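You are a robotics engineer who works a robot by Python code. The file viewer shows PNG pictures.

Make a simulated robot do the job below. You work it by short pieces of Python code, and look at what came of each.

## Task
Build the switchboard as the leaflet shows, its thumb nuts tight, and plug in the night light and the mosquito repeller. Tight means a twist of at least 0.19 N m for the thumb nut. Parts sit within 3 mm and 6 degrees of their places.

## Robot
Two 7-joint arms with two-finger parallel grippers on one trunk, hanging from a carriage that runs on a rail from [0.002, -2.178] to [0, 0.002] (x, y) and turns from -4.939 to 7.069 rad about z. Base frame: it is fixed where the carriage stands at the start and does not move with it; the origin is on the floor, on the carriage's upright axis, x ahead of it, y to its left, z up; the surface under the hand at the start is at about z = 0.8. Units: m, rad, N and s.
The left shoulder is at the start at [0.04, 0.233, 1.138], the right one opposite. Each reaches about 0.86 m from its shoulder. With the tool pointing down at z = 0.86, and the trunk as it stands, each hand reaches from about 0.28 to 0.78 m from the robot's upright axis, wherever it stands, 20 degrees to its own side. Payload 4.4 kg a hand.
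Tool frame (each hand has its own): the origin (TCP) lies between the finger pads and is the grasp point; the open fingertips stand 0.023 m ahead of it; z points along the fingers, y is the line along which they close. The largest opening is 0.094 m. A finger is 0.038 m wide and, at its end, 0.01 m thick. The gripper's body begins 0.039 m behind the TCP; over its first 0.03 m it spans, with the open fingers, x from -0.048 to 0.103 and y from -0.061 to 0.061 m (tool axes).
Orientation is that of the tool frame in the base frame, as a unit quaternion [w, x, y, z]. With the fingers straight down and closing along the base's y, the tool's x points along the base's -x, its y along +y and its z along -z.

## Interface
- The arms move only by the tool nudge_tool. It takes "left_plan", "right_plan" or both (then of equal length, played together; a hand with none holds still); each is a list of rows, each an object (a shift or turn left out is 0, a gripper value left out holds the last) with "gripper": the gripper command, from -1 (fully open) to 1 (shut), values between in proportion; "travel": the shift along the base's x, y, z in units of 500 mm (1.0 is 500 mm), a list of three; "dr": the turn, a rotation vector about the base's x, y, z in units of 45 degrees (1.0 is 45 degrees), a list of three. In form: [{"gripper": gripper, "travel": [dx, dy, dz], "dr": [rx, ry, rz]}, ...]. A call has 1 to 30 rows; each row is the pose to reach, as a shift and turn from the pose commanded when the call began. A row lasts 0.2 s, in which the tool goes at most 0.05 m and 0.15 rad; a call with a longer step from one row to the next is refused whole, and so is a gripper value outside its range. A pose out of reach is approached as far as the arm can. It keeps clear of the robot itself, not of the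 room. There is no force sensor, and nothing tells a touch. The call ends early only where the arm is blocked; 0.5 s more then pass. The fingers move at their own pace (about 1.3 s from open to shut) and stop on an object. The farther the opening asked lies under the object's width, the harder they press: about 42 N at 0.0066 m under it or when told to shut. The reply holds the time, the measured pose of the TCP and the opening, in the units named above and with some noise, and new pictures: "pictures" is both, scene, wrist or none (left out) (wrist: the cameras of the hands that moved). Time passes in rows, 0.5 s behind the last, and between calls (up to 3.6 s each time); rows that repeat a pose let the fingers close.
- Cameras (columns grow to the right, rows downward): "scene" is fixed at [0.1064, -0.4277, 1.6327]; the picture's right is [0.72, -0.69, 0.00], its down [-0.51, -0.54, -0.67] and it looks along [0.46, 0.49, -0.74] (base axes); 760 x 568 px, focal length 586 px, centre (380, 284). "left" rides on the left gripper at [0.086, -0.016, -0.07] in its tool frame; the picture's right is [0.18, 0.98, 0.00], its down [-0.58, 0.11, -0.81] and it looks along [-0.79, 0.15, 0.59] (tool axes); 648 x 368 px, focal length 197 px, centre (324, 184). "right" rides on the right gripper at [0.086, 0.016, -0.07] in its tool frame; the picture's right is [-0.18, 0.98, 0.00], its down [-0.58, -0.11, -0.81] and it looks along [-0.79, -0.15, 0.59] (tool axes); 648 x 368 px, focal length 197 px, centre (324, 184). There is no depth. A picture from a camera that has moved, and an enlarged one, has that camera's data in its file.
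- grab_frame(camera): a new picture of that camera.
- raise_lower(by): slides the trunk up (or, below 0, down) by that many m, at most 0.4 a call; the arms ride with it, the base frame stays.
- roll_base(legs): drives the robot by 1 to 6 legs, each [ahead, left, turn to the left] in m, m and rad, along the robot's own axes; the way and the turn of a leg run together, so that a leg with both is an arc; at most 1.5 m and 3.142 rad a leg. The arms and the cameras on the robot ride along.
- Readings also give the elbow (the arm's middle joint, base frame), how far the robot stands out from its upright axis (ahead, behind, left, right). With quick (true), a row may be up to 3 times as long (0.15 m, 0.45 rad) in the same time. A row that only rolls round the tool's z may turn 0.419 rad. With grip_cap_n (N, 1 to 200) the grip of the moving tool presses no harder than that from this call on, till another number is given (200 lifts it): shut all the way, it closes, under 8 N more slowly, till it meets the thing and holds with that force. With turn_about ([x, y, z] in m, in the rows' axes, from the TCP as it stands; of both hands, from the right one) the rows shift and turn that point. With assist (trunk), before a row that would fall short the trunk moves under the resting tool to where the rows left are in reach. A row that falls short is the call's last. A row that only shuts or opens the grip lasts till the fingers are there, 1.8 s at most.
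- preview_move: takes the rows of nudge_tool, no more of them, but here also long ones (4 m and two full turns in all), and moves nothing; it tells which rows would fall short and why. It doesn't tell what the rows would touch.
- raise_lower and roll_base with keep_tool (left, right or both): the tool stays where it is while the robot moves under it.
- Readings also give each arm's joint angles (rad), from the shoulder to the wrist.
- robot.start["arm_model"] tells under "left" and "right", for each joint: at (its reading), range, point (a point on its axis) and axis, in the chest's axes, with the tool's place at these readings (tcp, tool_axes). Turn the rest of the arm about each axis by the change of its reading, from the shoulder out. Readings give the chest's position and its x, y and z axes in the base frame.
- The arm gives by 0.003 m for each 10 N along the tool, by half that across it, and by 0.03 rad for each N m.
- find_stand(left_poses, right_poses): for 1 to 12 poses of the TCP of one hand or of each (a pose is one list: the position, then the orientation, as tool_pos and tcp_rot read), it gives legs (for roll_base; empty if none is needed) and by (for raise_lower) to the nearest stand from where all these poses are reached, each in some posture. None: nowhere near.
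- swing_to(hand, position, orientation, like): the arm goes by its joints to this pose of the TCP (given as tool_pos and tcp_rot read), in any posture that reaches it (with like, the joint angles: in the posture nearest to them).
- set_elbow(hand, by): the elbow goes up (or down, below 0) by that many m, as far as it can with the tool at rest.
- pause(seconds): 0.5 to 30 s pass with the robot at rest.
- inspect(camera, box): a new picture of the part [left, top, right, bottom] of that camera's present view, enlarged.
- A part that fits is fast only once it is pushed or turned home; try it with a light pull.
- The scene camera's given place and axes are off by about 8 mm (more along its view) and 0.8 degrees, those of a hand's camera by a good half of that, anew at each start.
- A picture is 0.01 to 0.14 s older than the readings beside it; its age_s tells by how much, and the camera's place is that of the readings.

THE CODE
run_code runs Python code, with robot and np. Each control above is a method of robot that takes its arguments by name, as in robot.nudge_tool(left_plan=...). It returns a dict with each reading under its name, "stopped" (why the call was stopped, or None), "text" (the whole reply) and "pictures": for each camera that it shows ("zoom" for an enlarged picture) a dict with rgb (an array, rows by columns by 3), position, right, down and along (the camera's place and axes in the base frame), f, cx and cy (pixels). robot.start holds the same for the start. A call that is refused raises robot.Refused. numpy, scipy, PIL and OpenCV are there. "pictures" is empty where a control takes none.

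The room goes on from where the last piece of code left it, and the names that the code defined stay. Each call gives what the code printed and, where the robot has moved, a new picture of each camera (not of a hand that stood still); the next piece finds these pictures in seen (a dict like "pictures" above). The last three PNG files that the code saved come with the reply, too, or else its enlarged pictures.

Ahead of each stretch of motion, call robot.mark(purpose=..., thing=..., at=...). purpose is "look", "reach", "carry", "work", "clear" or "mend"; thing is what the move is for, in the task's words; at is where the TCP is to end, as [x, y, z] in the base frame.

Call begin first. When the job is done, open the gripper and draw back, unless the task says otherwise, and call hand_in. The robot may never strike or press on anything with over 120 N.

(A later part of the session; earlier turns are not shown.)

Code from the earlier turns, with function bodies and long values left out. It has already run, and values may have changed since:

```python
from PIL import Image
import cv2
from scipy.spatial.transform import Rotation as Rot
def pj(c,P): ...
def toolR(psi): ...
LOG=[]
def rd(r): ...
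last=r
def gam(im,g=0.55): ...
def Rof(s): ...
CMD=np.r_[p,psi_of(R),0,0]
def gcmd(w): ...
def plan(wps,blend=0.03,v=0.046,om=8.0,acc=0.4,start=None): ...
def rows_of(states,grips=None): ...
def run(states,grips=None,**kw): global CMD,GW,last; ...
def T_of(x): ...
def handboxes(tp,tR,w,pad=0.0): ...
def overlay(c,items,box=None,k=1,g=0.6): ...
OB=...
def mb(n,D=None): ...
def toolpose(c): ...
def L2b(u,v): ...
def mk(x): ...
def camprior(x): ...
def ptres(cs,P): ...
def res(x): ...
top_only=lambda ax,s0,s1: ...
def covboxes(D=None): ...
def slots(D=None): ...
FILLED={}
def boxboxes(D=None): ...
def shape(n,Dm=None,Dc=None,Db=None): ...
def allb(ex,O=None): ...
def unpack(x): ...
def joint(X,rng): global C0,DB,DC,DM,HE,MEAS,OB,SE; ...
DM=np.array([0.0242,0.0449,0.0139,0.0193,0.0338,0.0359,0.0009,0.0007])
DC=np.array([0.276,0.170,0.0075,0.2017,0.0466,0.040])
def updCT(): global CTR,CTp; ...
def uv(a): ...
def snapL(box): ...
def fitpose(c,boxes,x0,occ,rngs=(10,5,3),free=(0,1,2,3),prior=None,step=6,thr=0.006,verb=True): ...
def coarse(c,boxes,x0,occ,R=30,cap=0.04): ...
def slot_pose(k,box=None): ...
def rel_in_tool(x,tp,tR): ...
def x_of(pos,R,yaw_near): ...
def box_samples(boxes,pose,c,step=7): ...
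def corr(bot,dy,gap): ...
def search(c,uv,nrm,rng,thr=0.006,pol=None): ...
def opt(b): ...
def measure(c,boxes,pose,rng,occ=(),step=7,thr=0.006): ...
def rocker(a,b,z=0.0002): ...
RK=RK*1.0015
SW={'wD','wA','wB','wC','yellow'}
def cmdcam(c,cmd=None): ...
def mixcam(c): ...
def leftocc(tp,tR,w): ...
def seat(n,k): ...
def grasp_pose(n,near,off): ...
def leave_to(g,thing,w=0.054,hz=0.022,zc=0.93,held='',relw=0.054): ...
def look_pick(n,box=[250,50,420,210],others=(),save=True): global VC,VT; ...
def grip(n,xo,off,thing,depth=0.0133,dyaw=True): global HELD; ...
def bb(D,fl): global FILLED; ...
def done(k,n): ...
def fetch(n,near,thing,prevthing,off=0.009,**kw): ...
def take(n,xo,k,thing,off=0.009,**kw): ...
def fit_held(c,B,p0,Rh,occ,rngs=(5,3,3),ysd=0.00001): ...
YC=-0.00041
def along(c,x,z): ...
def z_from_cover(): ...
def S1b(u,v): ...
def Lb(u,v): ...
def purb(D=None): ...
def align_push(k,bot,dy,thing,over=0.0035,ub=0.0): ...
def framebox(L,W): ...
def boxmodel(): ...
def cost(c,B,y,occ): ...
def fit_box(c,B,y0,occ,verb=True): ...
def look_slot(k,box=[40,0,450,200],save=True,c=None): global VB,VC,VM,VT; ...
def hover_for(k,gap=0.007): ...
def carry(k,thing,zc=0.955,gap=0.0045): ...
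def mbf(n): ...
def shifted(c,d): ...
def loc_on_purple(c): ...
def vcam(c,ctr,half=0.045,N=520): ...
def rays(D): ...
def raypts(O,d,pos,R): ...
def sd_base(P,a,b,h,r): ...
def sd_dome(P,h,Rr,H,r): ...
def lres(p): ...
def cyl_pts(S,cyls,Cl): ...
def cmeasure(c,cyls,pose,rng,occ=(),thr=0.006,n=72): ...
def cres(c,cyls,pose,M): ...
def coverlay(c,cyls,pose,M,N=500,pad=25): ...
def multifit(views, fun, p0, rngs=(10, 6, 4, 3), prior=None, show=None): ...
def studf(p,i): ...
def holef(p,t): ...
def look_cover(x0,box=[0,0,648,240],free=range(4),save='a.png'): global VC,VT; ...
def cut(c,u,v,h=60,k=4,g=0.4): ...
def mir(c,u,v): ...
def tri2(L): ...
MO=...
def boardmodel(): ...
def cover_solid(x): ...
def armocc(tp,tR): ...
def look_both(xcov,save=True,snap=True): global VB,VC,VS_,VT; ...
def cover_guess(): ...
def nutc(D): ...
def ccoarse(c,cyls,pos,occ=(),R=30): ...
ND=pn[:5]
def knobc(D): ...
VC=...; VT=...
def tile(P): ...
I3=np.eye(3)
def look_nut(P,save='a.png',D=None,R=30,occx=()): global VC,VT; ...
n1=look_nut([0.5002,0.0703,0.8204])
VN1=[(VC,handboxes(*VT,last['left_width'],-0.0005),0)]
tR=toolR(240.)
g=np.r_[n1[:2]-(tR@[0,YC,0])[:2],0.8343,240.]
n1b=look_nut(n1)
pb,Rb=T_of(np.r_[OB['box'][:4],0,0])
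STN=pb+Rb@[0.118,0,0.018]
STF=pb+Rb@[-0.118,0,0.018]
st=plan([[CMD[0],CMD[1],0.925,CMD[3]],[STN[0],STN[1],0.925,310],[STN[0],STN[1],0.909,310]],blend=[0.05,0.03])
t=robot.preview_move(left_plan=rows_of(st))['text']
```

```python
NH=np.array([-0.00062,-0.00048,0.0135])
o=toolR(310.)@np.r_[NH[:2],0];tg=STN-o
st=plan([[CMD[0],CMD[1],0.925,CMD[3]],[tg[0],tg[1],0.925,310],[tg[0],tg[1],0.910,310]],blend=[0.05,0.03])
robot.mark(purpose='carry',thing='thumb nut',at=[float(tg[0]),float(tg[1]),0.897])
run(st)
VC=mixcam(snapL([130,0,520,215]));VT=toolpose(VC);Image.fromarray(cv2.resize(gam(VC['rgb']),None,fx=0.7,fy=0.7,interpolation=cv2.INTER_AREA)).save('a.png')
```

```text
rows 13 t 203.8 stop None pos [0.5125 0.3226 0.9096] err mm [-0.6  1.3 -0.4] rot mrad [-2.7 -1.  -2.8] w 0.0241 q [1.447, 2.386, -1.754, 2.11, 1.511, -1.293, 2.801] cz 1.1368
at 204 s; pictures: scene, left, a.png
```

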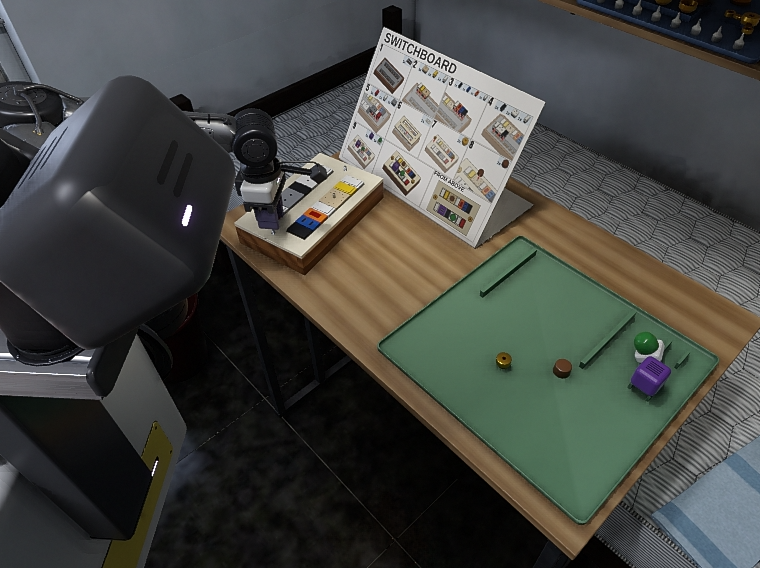

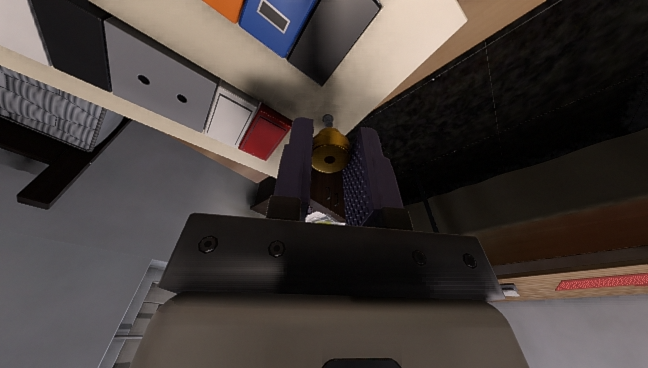

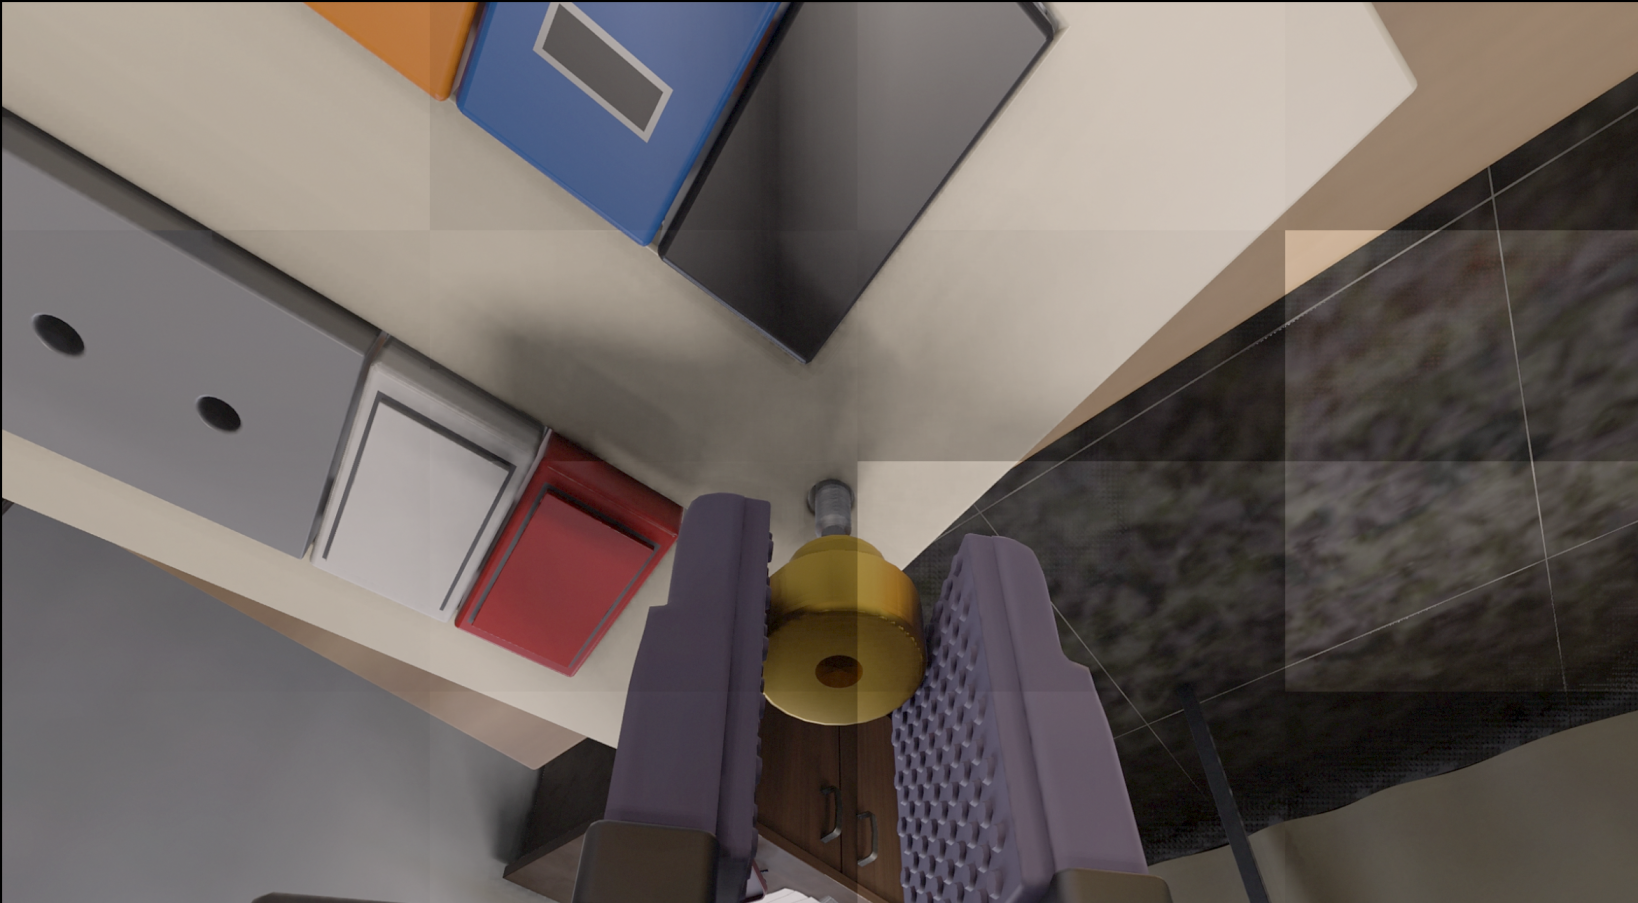

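```python
print(DC,DM,covboxes()[:2])
def topmodel():
    B=[]
    for k,n in FILLED.items():
        u,v,w=slots()[k];o=np.array([u+MO[n][0]*1e-3,v+MO[n][1]*1e-3,DM[2]+0.0001])
        for b in ([mb(n)[0]]+([rocker(*RK)] if n in SW else [])): B.append((np.array(b[0])+o,np.array(b[1])+o,b[2],opt(b)))
    return B
def covrel(y): return np.r_[y[:2],y[2]+0.0078,y[3]-0.28,y[4:6]]
def fit_top(c,occ,y0=None,save='a.png'):
    y=(OB['box'] if y0 is None else y0).copy();y[4:]=0;B=topmodel();y[:3]=coarse(c,B,y,occ+cover_solid(covrel(y)),R=14)[:3]
    d=VT[0]+VT[1]@[0,0,0.05]-c['position'];d/=abs(d[2]);out=[]
    for dz in(-0.0008,0,0.0008):
        x=y.copy();x[:3]+=d*dz;o=occ+cover_solid(covrel(x))
        x,_=fitpose(c,B,x,o,rngs=(6,4),free=range(4),verb=False);o=occ+cover_solid(covrel(x))
        x,M=fitpose(c,B,x,o,rngs=(3,2),free=range(6),prior=np.array([1,1,1,1e3,.03,.03]),verb=False);out.append((cost(c,B,x,o),x,M))
    out.sort(key=lambda a:-a[0]);print('  scores',[(round(a[0]),np.round(a[1][:4],4).tolist()) for a in out])
    if save: Image.fromarray(overlay(c,[(B,T_of(out[0][1]),out[0][2])],k=None)).save(save)
    return out[0][1]
tp,tR=VT;occ=handboxes(tp,tR,last['left_width'],0.0005)+[(tp,tR,[-0.013,-0.013,0.013],[0.013,0.013,0.034])]
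yb=fit_top(VC,occ);print(yb)
pb,Rb=T_of(yb);s_=pb+Rb@[0.118,0,0.018];print('stud by board',s_,'in tool',(s_-tp)@tR*1e3)
VW=VC
n_=look_nut(tp+tR@NH,save='b.png',R=6)
VT2=tile(tp+tR@[0,0,0.04])
pc=multifit([(VT2,occ,0)],lambda p,t:([(0.003,0,0.010,0.001,'s'),(0.0038,0,0,0,'h')],(np.r_[p[:2]*1e-3,yb[2]+0.0078],I3)),s_[:2]*1e3,rngs=(6,4,3),show='c.png')
print('stud direct in tool',(np.r_[pc*1e-3,s_[2]]-tp)@tR*1e3)
```

```text
[0.276  0.17   0.0078 0.2017 0.0466 0.04  ] [0.0242 0.0449 0.0139 0.0193 0.0338 0.0359 0.0009 0.0007] [([np.float64(-0.138), np.float64(-0.085), np.float64(-0.0078)], [np.float64(0.138), np.float64(0.085), 0], 0.0001), ([np.float64(-0.10085), np.float64(-0.0633), np.float64(-0.0078)], [np.float64(0.10085), np.float64(-0.0167), 0], 0, {'ghost': 1, 'all': 1, 'only': <function <lambda> at 0x7f52047cce00>, 'pol': 1})]
  scores [(591, [0.6281, 0.3507, 0.8479, 193.7411]), (588, [0.628, 0.3503, 0.848, 193.4487]), (587, [0.628, 0.3503, 0.848, 193.4486])]
[  0.6281   0.3507   0.8479 193.7411   0.0696   0.0019]
stud by board [0.5135 0.3227 0.8658] in tool [-0.8919 -1.2095 44.1597]
  n 174 med 0.30 p [512.99 322.21 896.39]
nut top [0.513  0.3222 0.8964] in tool [-0.83 -0.5  13.61]
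  n 36 med 0.39 p [513.   323.16]
stud direct in tool [-1.6007 -1.1451 44.1588]
at 204 s; pictures: a.png, b.png, c.png
```

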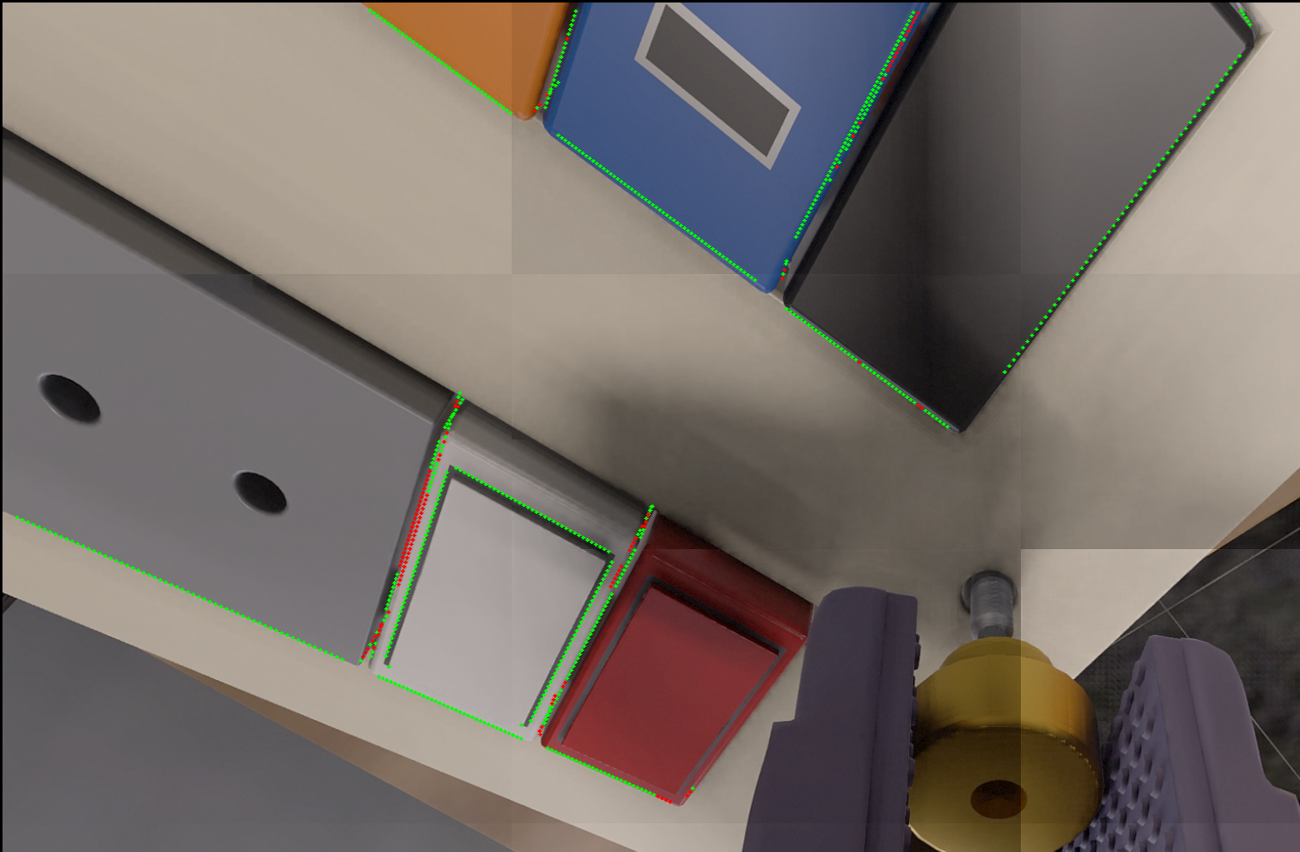

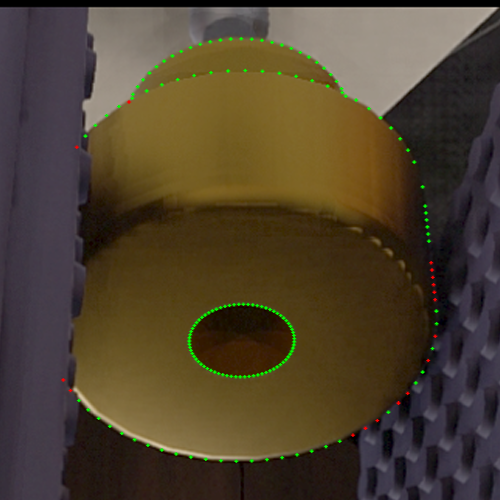

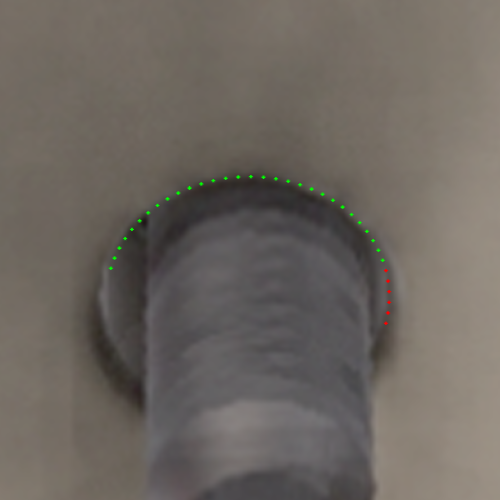

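```python
d=tR@[-0.0002,-0.0005,0];g=np.r_[CMD[:2]+d[:2],CMD[2]-0.0131,CMD[3]]
robot.mark(purpose='carry',thing='thumb nut',at=[float(a) for a in g[:3]])
run(plan([[g[0],g[1],CMD[2]-0.007,g[3]],g],v=0.006,blend=0.003))
def look_screw(u=0.118,box=[130,0,520,215],nut=None,held=True,save=True):
    global VC,VT,VW,YB
    VW=mixcam(snapL(box));VT=toolpose(VW);tp,tR=VT
    occ=handboxes(tp,tR,last['left_width'],0.0005)+[(tp,tR,[-0.013,-0.013,0.011],[0.013,0.013,0.036])]
    y=fit_top(VW,occ,y0=YB,save='a.png' if save else None);pb,Rb=T_of(y);s_=pb+Rb@[u,0,0.0078]
    n_=look_nut(tp+tR@NH if nut is None else nut,save='b.png' if save else None,R=12)
    print('box',y,'\nstud foot in tool',np.round((s_-tp)@tR*1e3,2),'nut-stud (tool)',np.round((n_-s_)@tR*1e3,2),'GAP %.2f'%((n_[2]-s_[2])*1e3-ND[3]))
    return y,n_
YB=yb
y_,n_=look_screw()
```

```text
rows 5 t 205.0 stop None pos [0.5135 0.3226 0.8963] err mm [ 0.1  0.9 -0.6] rot mrad [ 0.   0.  -3.6] w 0.0241 q [1.452, 2.375, -1.794, 2.101, 1.489, -1.262, 2.805] cz 1.1368
  scores [(590, [0.6276, 0.3503, 0.848, 193.5097]), (589, [0.6276, 0.3503, 0.848, 193.5139]), (573, [0.6277, 0.3505, 0.848, 193.7454])]
  n 176 med 0.35 p [513.28 322.67 883.32]
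nut top [0.5133 0.3227 0.8833] in tool [-0.79 -0.51 13.58]
box [  0.6276   0.3503   0.848  193.5097   0.0583  -0.0411] 
stud foot in tool [-1.08 -0.26 41.25] nut-stud (tool) [  0.29  -0.24 -27.68] GAP 7.59
at 205 s; pictures: scene, left, a.png, b.png
```

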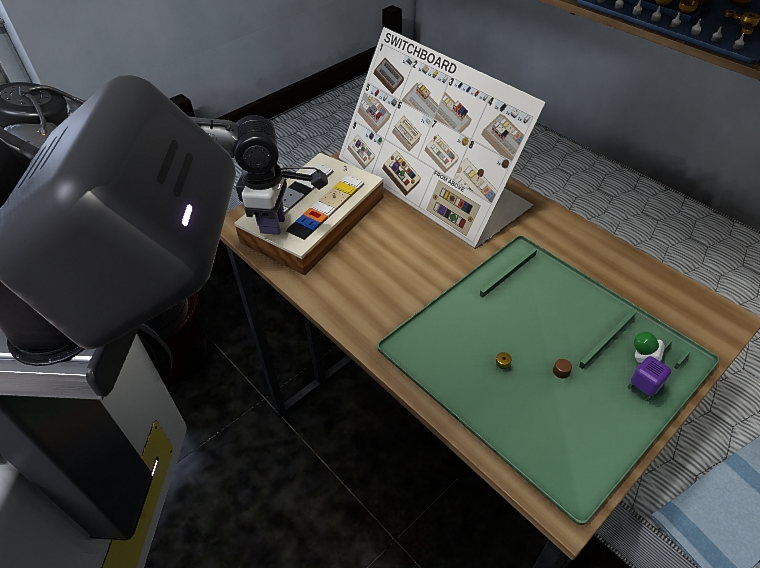

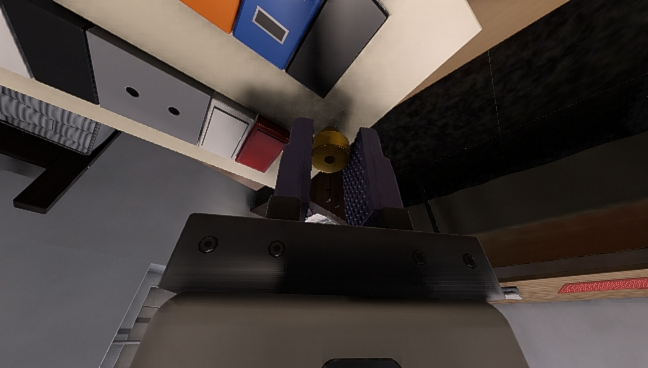

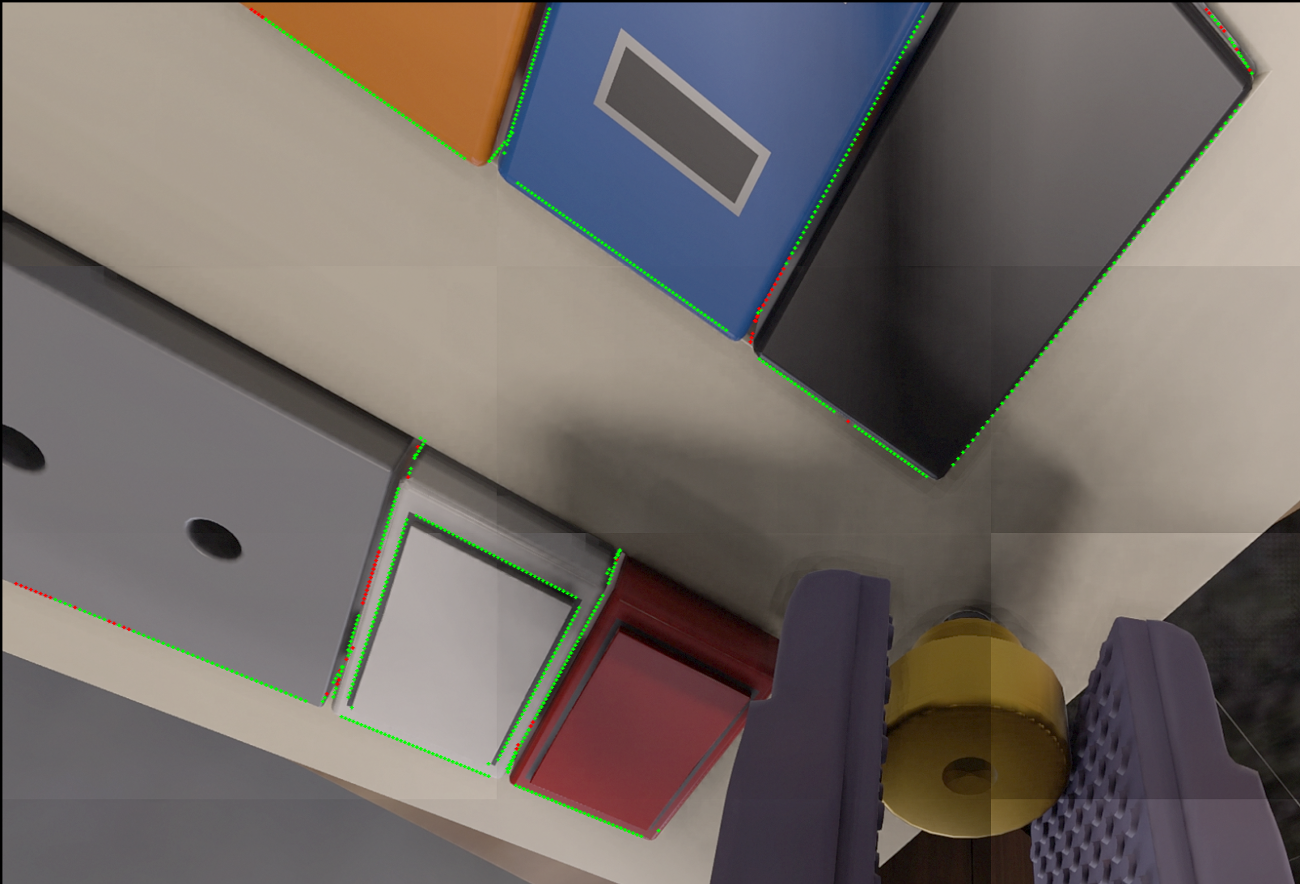

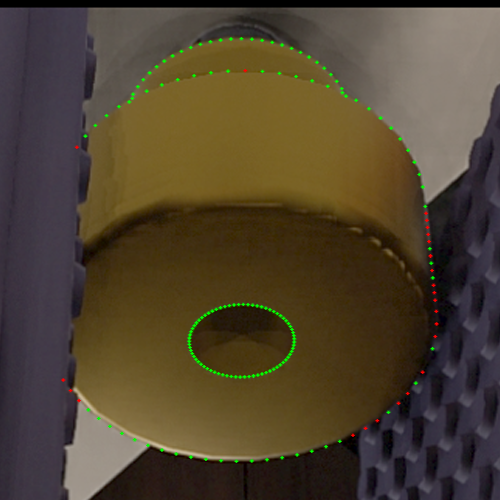

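```python
run(plan([[CMD[0],CMD[1],CMD[2]-0.003,CMD[3]]],v=0.003))
y_,n_=look_screw()
```

```text
rows 4 t 205.9 stop None pos [0.5134 0.3222 0.8944] err mm [0.  0.5 0.5] rot mrad [ 0.   0.  -3.6] w 0.0242 q [1.452, 2.374, -1.801, 2.1, 1.485, -1.257, 2.806] cz 1.1368
  scores [(576, [0.628, 0.3506, 0.8471, 193.567]), (575, [0.628, 0.3506, 0.8471, 193.5714]), (572, [0.6281, 0.3508, 0.8472, 193.8108])]
  n 177 med 0.33 p [513.31 322.65 880.37]
nut top [0.5133 0.3226 0.8804] in tool [-0.75 -0.51 13.53]
box [  0.628    0.3506   0.8471 193.567    0.0483  -0.0527] 
stud foot in tool [-0.97 -0.71 39.11] nut-stud (tool) [  0.22   0.2  -25.58] GAP 5.49
at 206 s; pictures: scene, a.png, b.png
```

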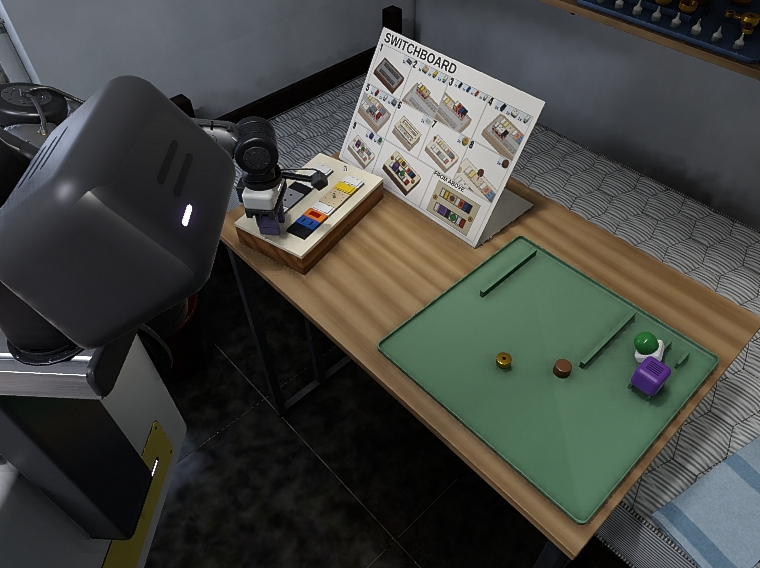

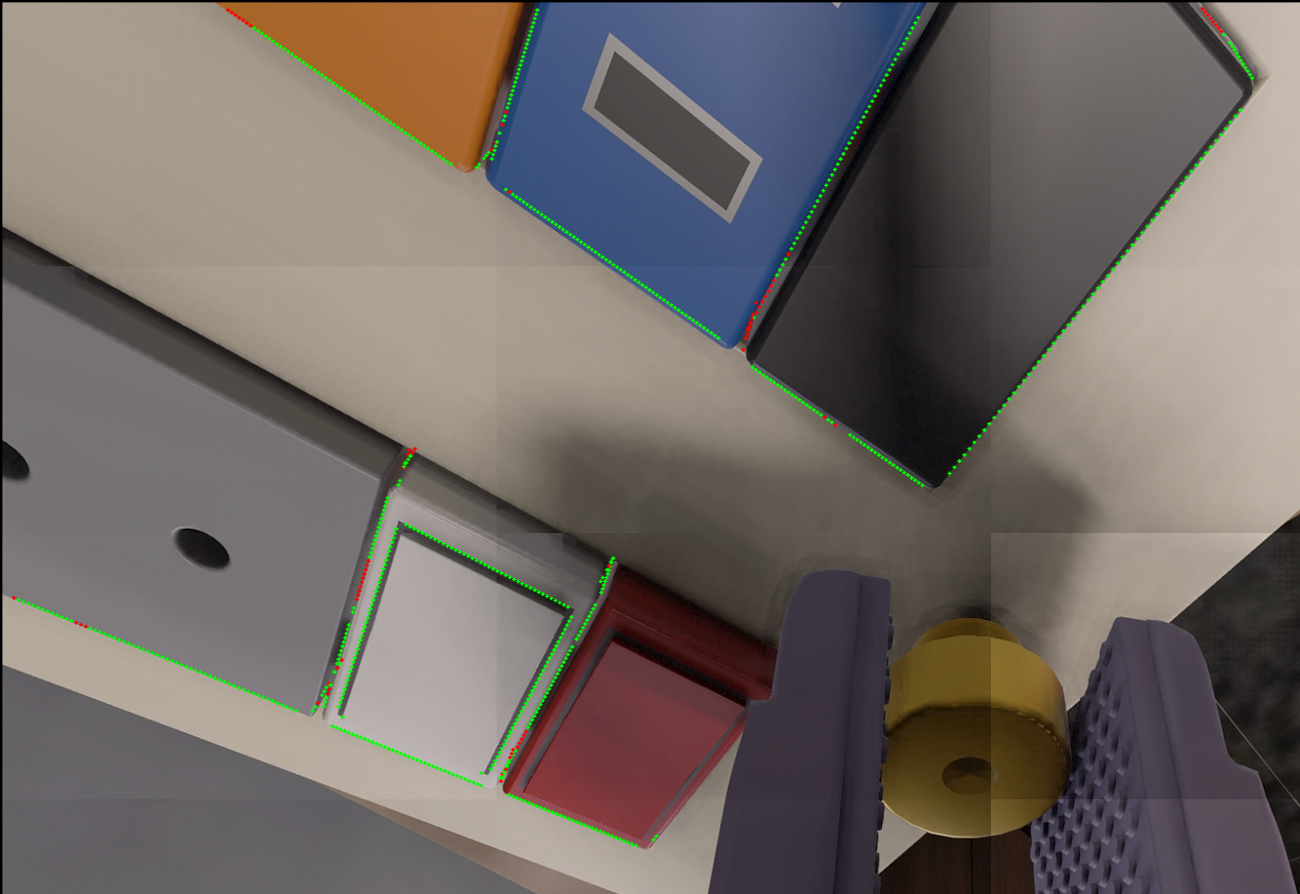

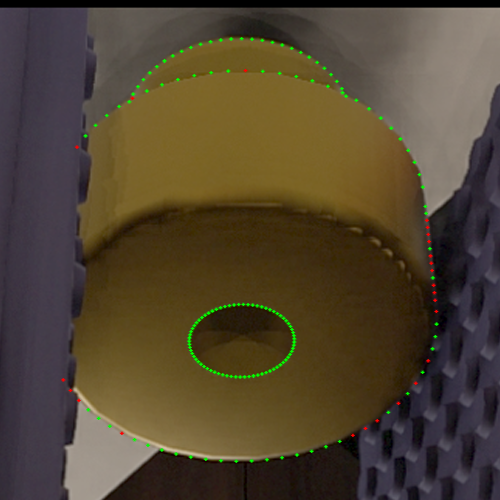

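```python
def roll_rows(dpsi,dz=0,om=23.0,dxy=(0,0),acc=0.5):
    st=plan([[CMD[0]+dxy[0],CMD[1]+dxy[1],CMD[2]+dz,CMD[3]+dpsi]],om=om,acc=acc)
    return st,[{'travel':[float(a) for a in (s[:3]-CMD[:3])/0.5],'dr':[0.,0.,float((s[3]-CMD[3])/45)]} for s in st]
def roll(dpsi,dz=0,om=23.0,dxy=(0,0),acc=0.5,grips=None,pre=None,post=None,**kw):
    global CMD,last
    st,rows=roll_rows(dpsi,dz,om,dxy,acc)
    for i,w in (grips or {}).items(): rows[i]['gripper']=gcmd(w)
    if pre is not None: rows=[{'gripper':gcmd(pre)}]+rows
    if post is not None: rows=rows+[dict(rows[-1],gripper=gcmd(post))]
    r=robot.nudge_tool(left_plan=rows,**kw);last=r;CMD=st[-1].copy();LOG.append((CMD.copy(),r))
    p,R=rd(r);e=Rot.from_matrix(R@Rof(CMD).T).as_rotvec()
    print('rows',len(rows),'t',r['clock'],'stop',r['stopped'],'pos',p,'psi',CMD[3],'err mm',np.round((p-CMD[:3])*1e3,1),'rot mrad',np.round(e*1e3,1),'w',r['left_width'],'q',r['left_joint angles'],'cz',r['chest position'][2])
    if r['stopped']: print(r['text'])
    return r
print(robot.preview_move(left_plan=roll_rows(-325,-0.002)[1])['text'])
robot.mark(purpose='work',thing='thumb nut',at=[float(CMD[0]),float(CMD[1]),float(CMD[2]-0.002)])
roll(-165,-0.0012)
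y_,n_=look_screw(box=[130,0,520,215])
```

```text
every row is in reach
rows 10 t 208.4 stop None pos [0.5123 0.3231 0.8939] psi 145.0 err mm [-1.1  1.4  1.2] rot mrad [ 2.5  1.3 -6.7] w 0.0241 q [1.356, 2.361, -1.78, 2.101, 1.518, -1.185, -0.068] cz 1.1339
  scores [(382, [0.6284, 0.348, 0.8475, 193.4812]), (270, [0.6298, 0.3483, 0.8475, 193.5319]), (267, [0.629, 0.3482, 0.8479, 193.1702])]
  n 172 med 0.19 p [513.56 321.05 879.02]
nut top [0.5136 0.3211 0.879 ] in tool [-0.56 -0.5  13.68]
box [  0.6284   0.348    0.8475 193.4812   0.022    0.0042] 
stud foot in tool [-1.06 -0.96 37.36] nut-stud (tool) [  0.51   0.46 -23.68] GAP 3.60
at 208 s; pictures: scene, left, a.png, b.png
```

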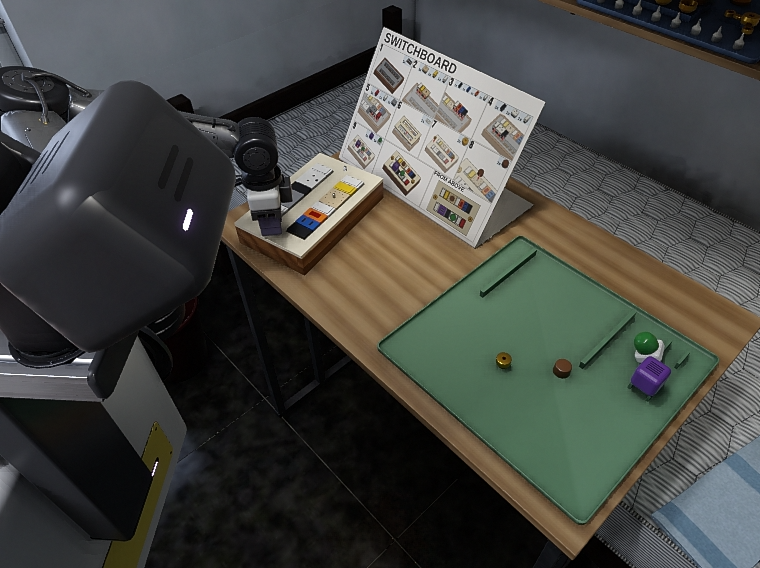

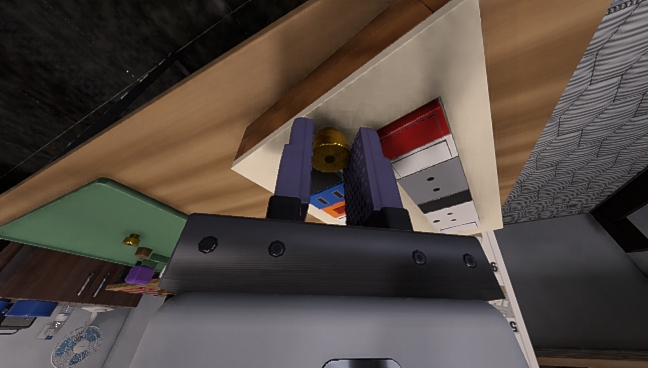

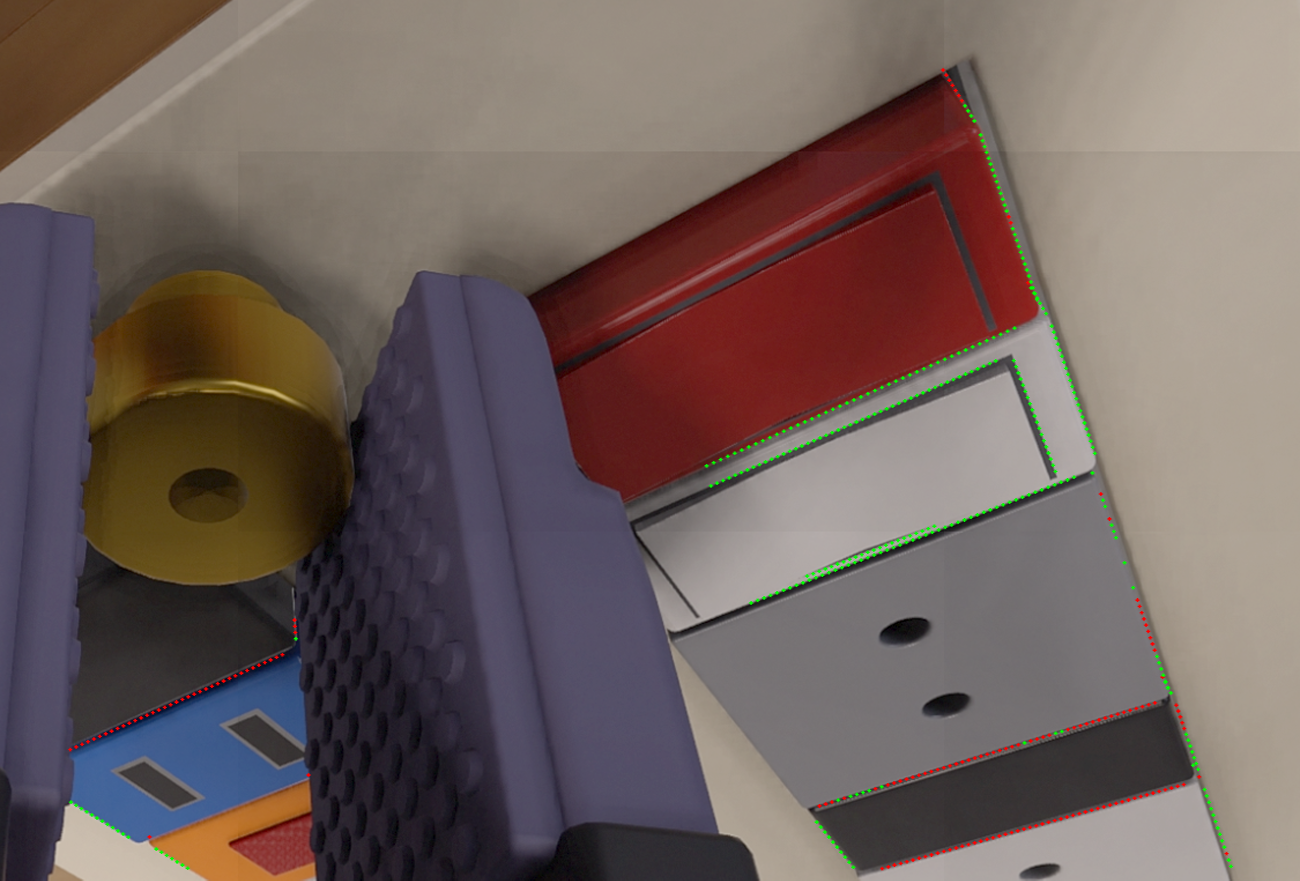

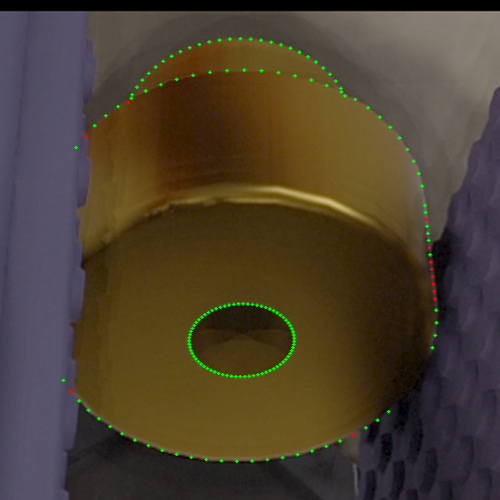

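```python
def roll_rows(dpsi,dz=0,om=23.0,orb=None,acc=0.5):
    st=plan([[CMD[0],CMD[1],CMD[2]+dz,CMD[3]+dpsi]],om=om,acc=acc)
    if orb is not None:
        c,o=np.array(orb[0][:2]),np.r_[orb[1][:2],0];d0=CMD[:2]-(c-(toolR(CMD[3])@o)[:2])
        for s in st: s[:2]=c-(toolR(s[3])@o)[:2]+d0*max(0,1-abs(s[3]-CMD[3])/min(50,abs(dpsi)))
    return st,[{'travel':[float(a) for a in (s[:3]-CMD[:3])/0.5],'dr':[0.,0.,float((s[3]-CMD[3])/45)]} for s in st]
def roll(dpsi,dz=0,om=23.0,orb=None,acc=0.5,grips=None,pre=None,post=None,**kw):
    global CMD,last
    st,rows=roll_rows(dpsi,dz,om,orb,acc)
    for i,w in (grips or {}).items(): rows[i]['gripper']=gcmd(w)
    if pre is not None: rows=[{'gripper':gcmd(pre)}]+rows
    if post is not None: rows=rows+[dict(rows[-1],gripper=gcmd(post))]
    r=robot.nudge_tool(left_plan=rows,**kw);last=r;CMD=st[-1].copy();LOG.append((CMD.copy(),r))
    p,R=rd(r);e=Rot.from_matrix(R@Rof(CMD).T).as_rotvec()
    print('rows',len(rows),'t',r['clock'],'stop',r['stopped'],'pos',p,'psi',CMD[3],'err mm',np.round((p-CMD[:3])*1e3,1),'rot mrad',np.round(e*1e3,1),'w',r['left_width'],'q',r['left_joint angles'],'cz',r['chest position'][2])
    if r['stopped']: print(r['text'])
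    return r
CN=np.array([0.5133,0.3222]);NH=np.array([-0.0007,-0.00048,0.0136])
try: roll(-158,-0.0012,orb=(CN,NH))
except robot.Refused as e: print(e)
y_,n_=look_screw(box=[130,0,520,215])
```

```text
rows 9 t 210.5 stop None pos [0.5137 0.3238 0.8931] psi -13.0 err mm [-0.2  2.2  1.6] rot mrad [ 6.  -0.7 -5.7] w 0.0241 q [1.285, 2.347, -1.763, 2.103, 1.541, -1.129, -2.819] cz 1.1324
  scores [(420, [0.6276, 0.3498, 0.846, 193.6056]), (419, [0.6275, 0.3498, 0.846, 193.6211]), (298, [0.6267, 0.3498, 0.8453, 193.5275])]
  n 176 med 0.22 p [513.49 322.27 877.98]
nut top [0.5135 0.3223 0.878 ] in tool [-0.52 -0.53 13.52]
box [  0.6276   0.3498   0.846  193.6056   0.063    0.0556] 
stud foot in tool [-1.03 -0.06 37.63] nut-stud (tool) [  0.51  -0.46 -24.11] GAP 4.03
at 210 s; pictures: scene, left, a.png, b.png
```

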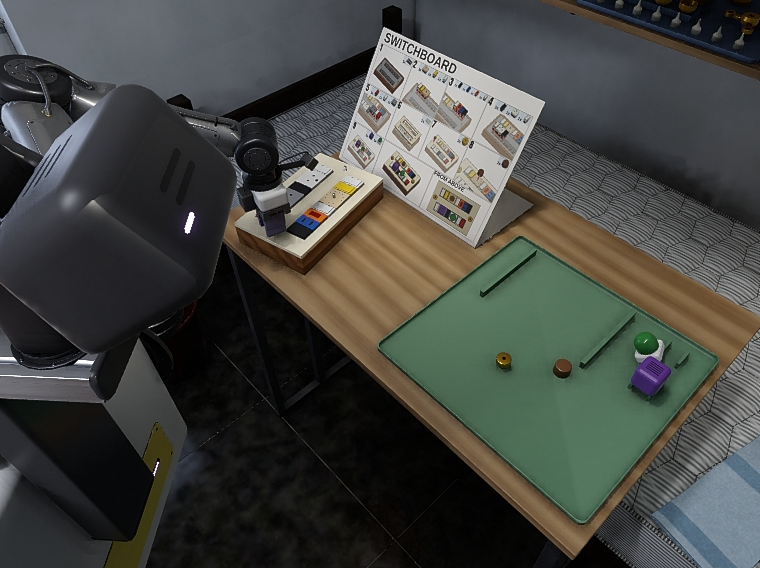

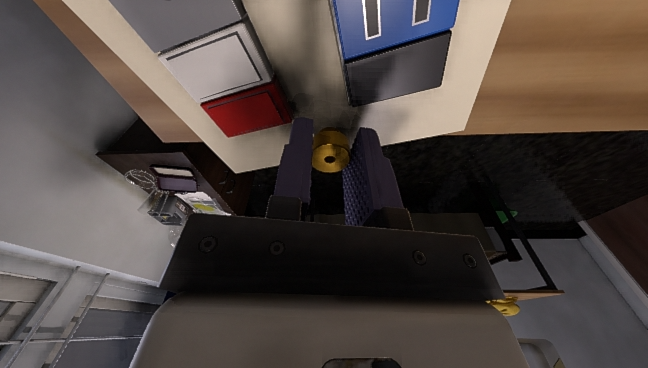

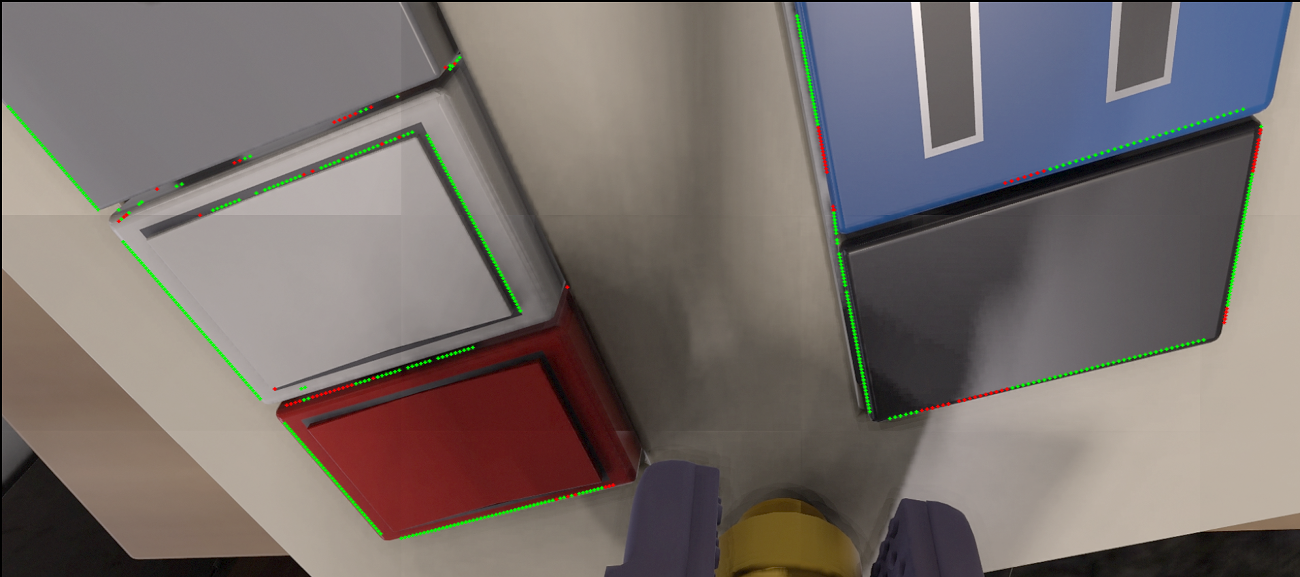

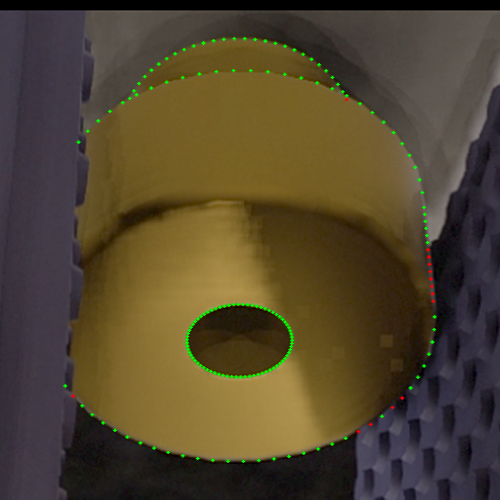

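```python
CN=np.array([0.5133,0.3225])
robot.mark(purpose='work',thing='thumb nut',at=[0.513,0.322,0.8925])
roll(323,0.8928-CMD[2],orb=(CN,[0,YC]),pre=0.034)
y_,n_=look_screw(nut=[0.5133,0.3225,0.8793])
```

```text
rows 18 t 215.0 stop None pos [0.5133 0.324  0.8927] psi 310.0 err mm [ 0.3  1.8 -0.1] rot mrad [ 0.  0. -1.] w 0.034 q [1.433, 2.375, -1.78, 2.101, 1.503, -1.26, 2.806] cz 1.1286
  scores [(590, [0.628, 0.3505, 0.848, 193.6961]), (589, [0.628, 0.3505, 0.848, 193.7045]), (572, [0.6279, 0.3501, 0.8481, 193.4049])]
  n 200 med 0.26 p [513.43 322.29 879.6 ]
nut top [0.5134 0.3223 0.8796] in tool [ 0.26 -0.4  13.2 ]
box [  0.628    0.3505   0.848  193.6961   0.0998  -0.0182] 
stud foot in tool [ 0.02 -0.59 37.1 ] nut-stud (tool) [  0.24   0.19 -23.89] GAP 3.81
at 215 s; pictures: scene, left, a.png, b.png
```

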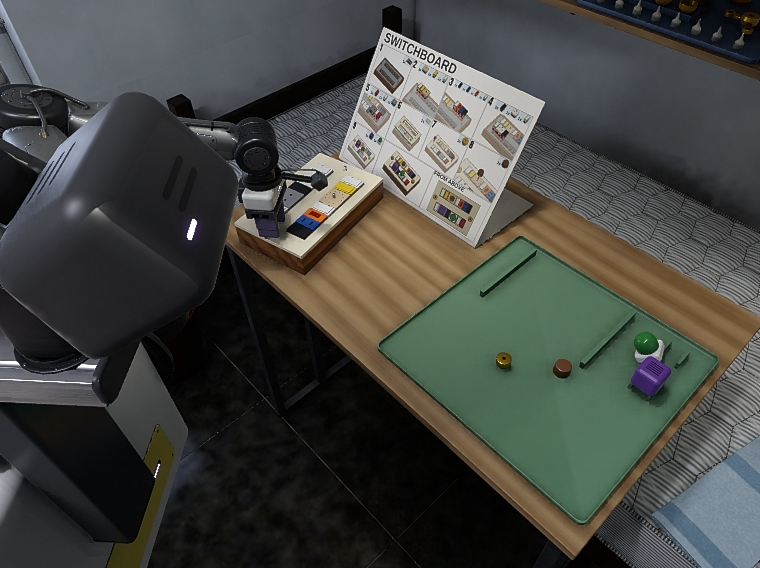

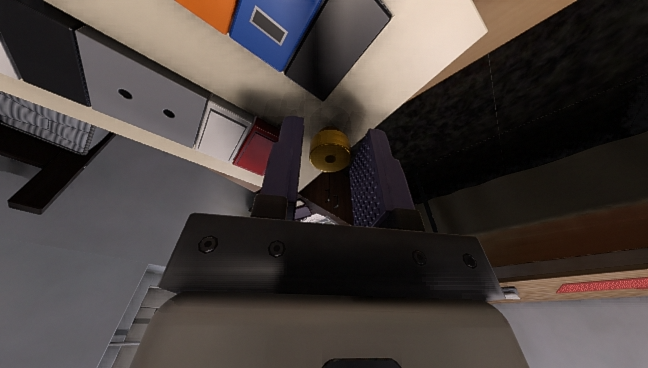

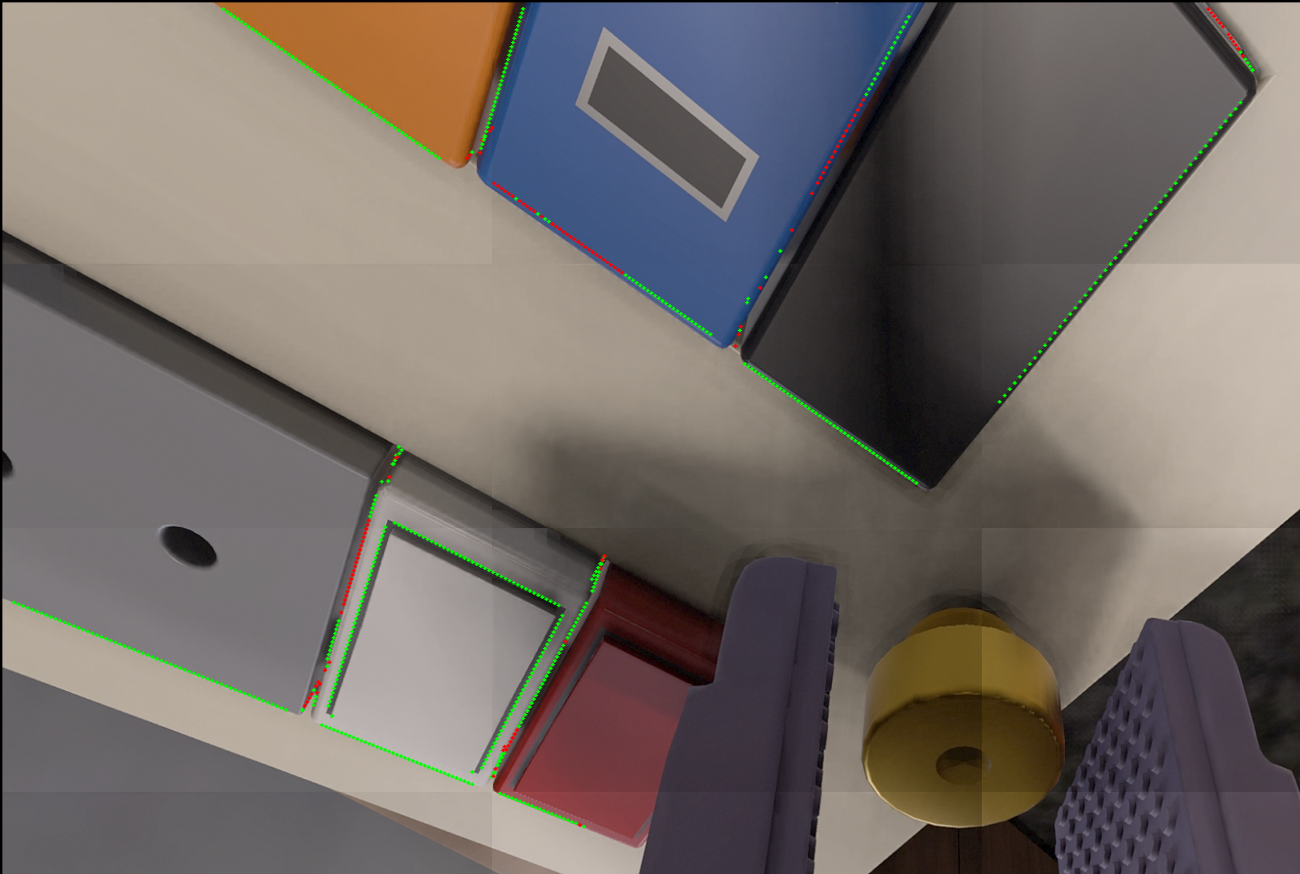

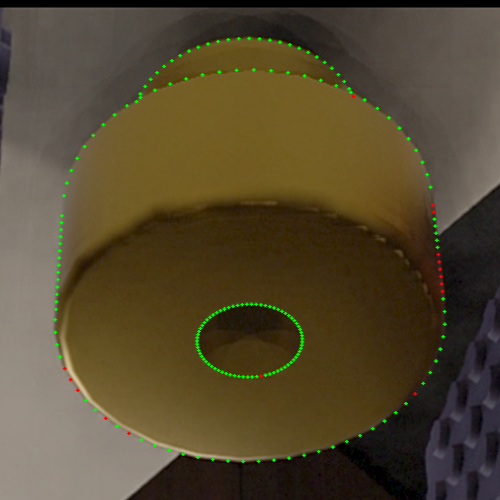

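```python
def stroke(n_,dpsi=-323,dz=-0.0017,om=23.0,**kw):
    tp,tR=VT;o=(n_-tp)@tR;o[1]=YC;c=CMD[:3]+toolR(CMD[3])@np.r_[o[:2],0]
    robot.mark(purpose='work',thing='thumb nut',at=[float(CMD[0]),float(CMD[1]),float(CMD[2]+dz)])
    return roll(dpsi,dz,om=om,orb=(c,o),pre=0.0,**kw)
r=stroke(n_)
y_,n2=look_screw(nut=n_-[0,0,0.0017])
```

```text
rows 18 t 220.0 stop None pos [0.5132 0.322  0.8932] psi -13.0 err mm [0.1 0.  2.1] rot mrad [ 4.2  1.5 -7.7] w 0.0235 q [1.3, 2.354, -1.758, 2.103, 1.546, -1.15, -2.829] cz 1.1281
  scores [(311, [0.6277, 0.3497, 0.8472, 193.4639]), (262, [0.6271, 0.3502, 0.8469, 193.8072]), (241, [0.6266, 0.3497, 0.8463, 193.5355])]
  n 174 med 0.19 p [513.55 322.42 878.05]
nut top [0.5135 0.3224 0.878 ] in tool [ 0.35 -0.51 13.05]
box [  0.6277   0.3497   0.8472 193.4639   0.0252  -0.0143] 
stud foot in tool [-0.07 -0.14 36.15] nut-stud (tool) [  0.42  -0.37 -23.1 ] GAP 3.01
at 220 s; pictures: scene, left, a.png, b.png
```

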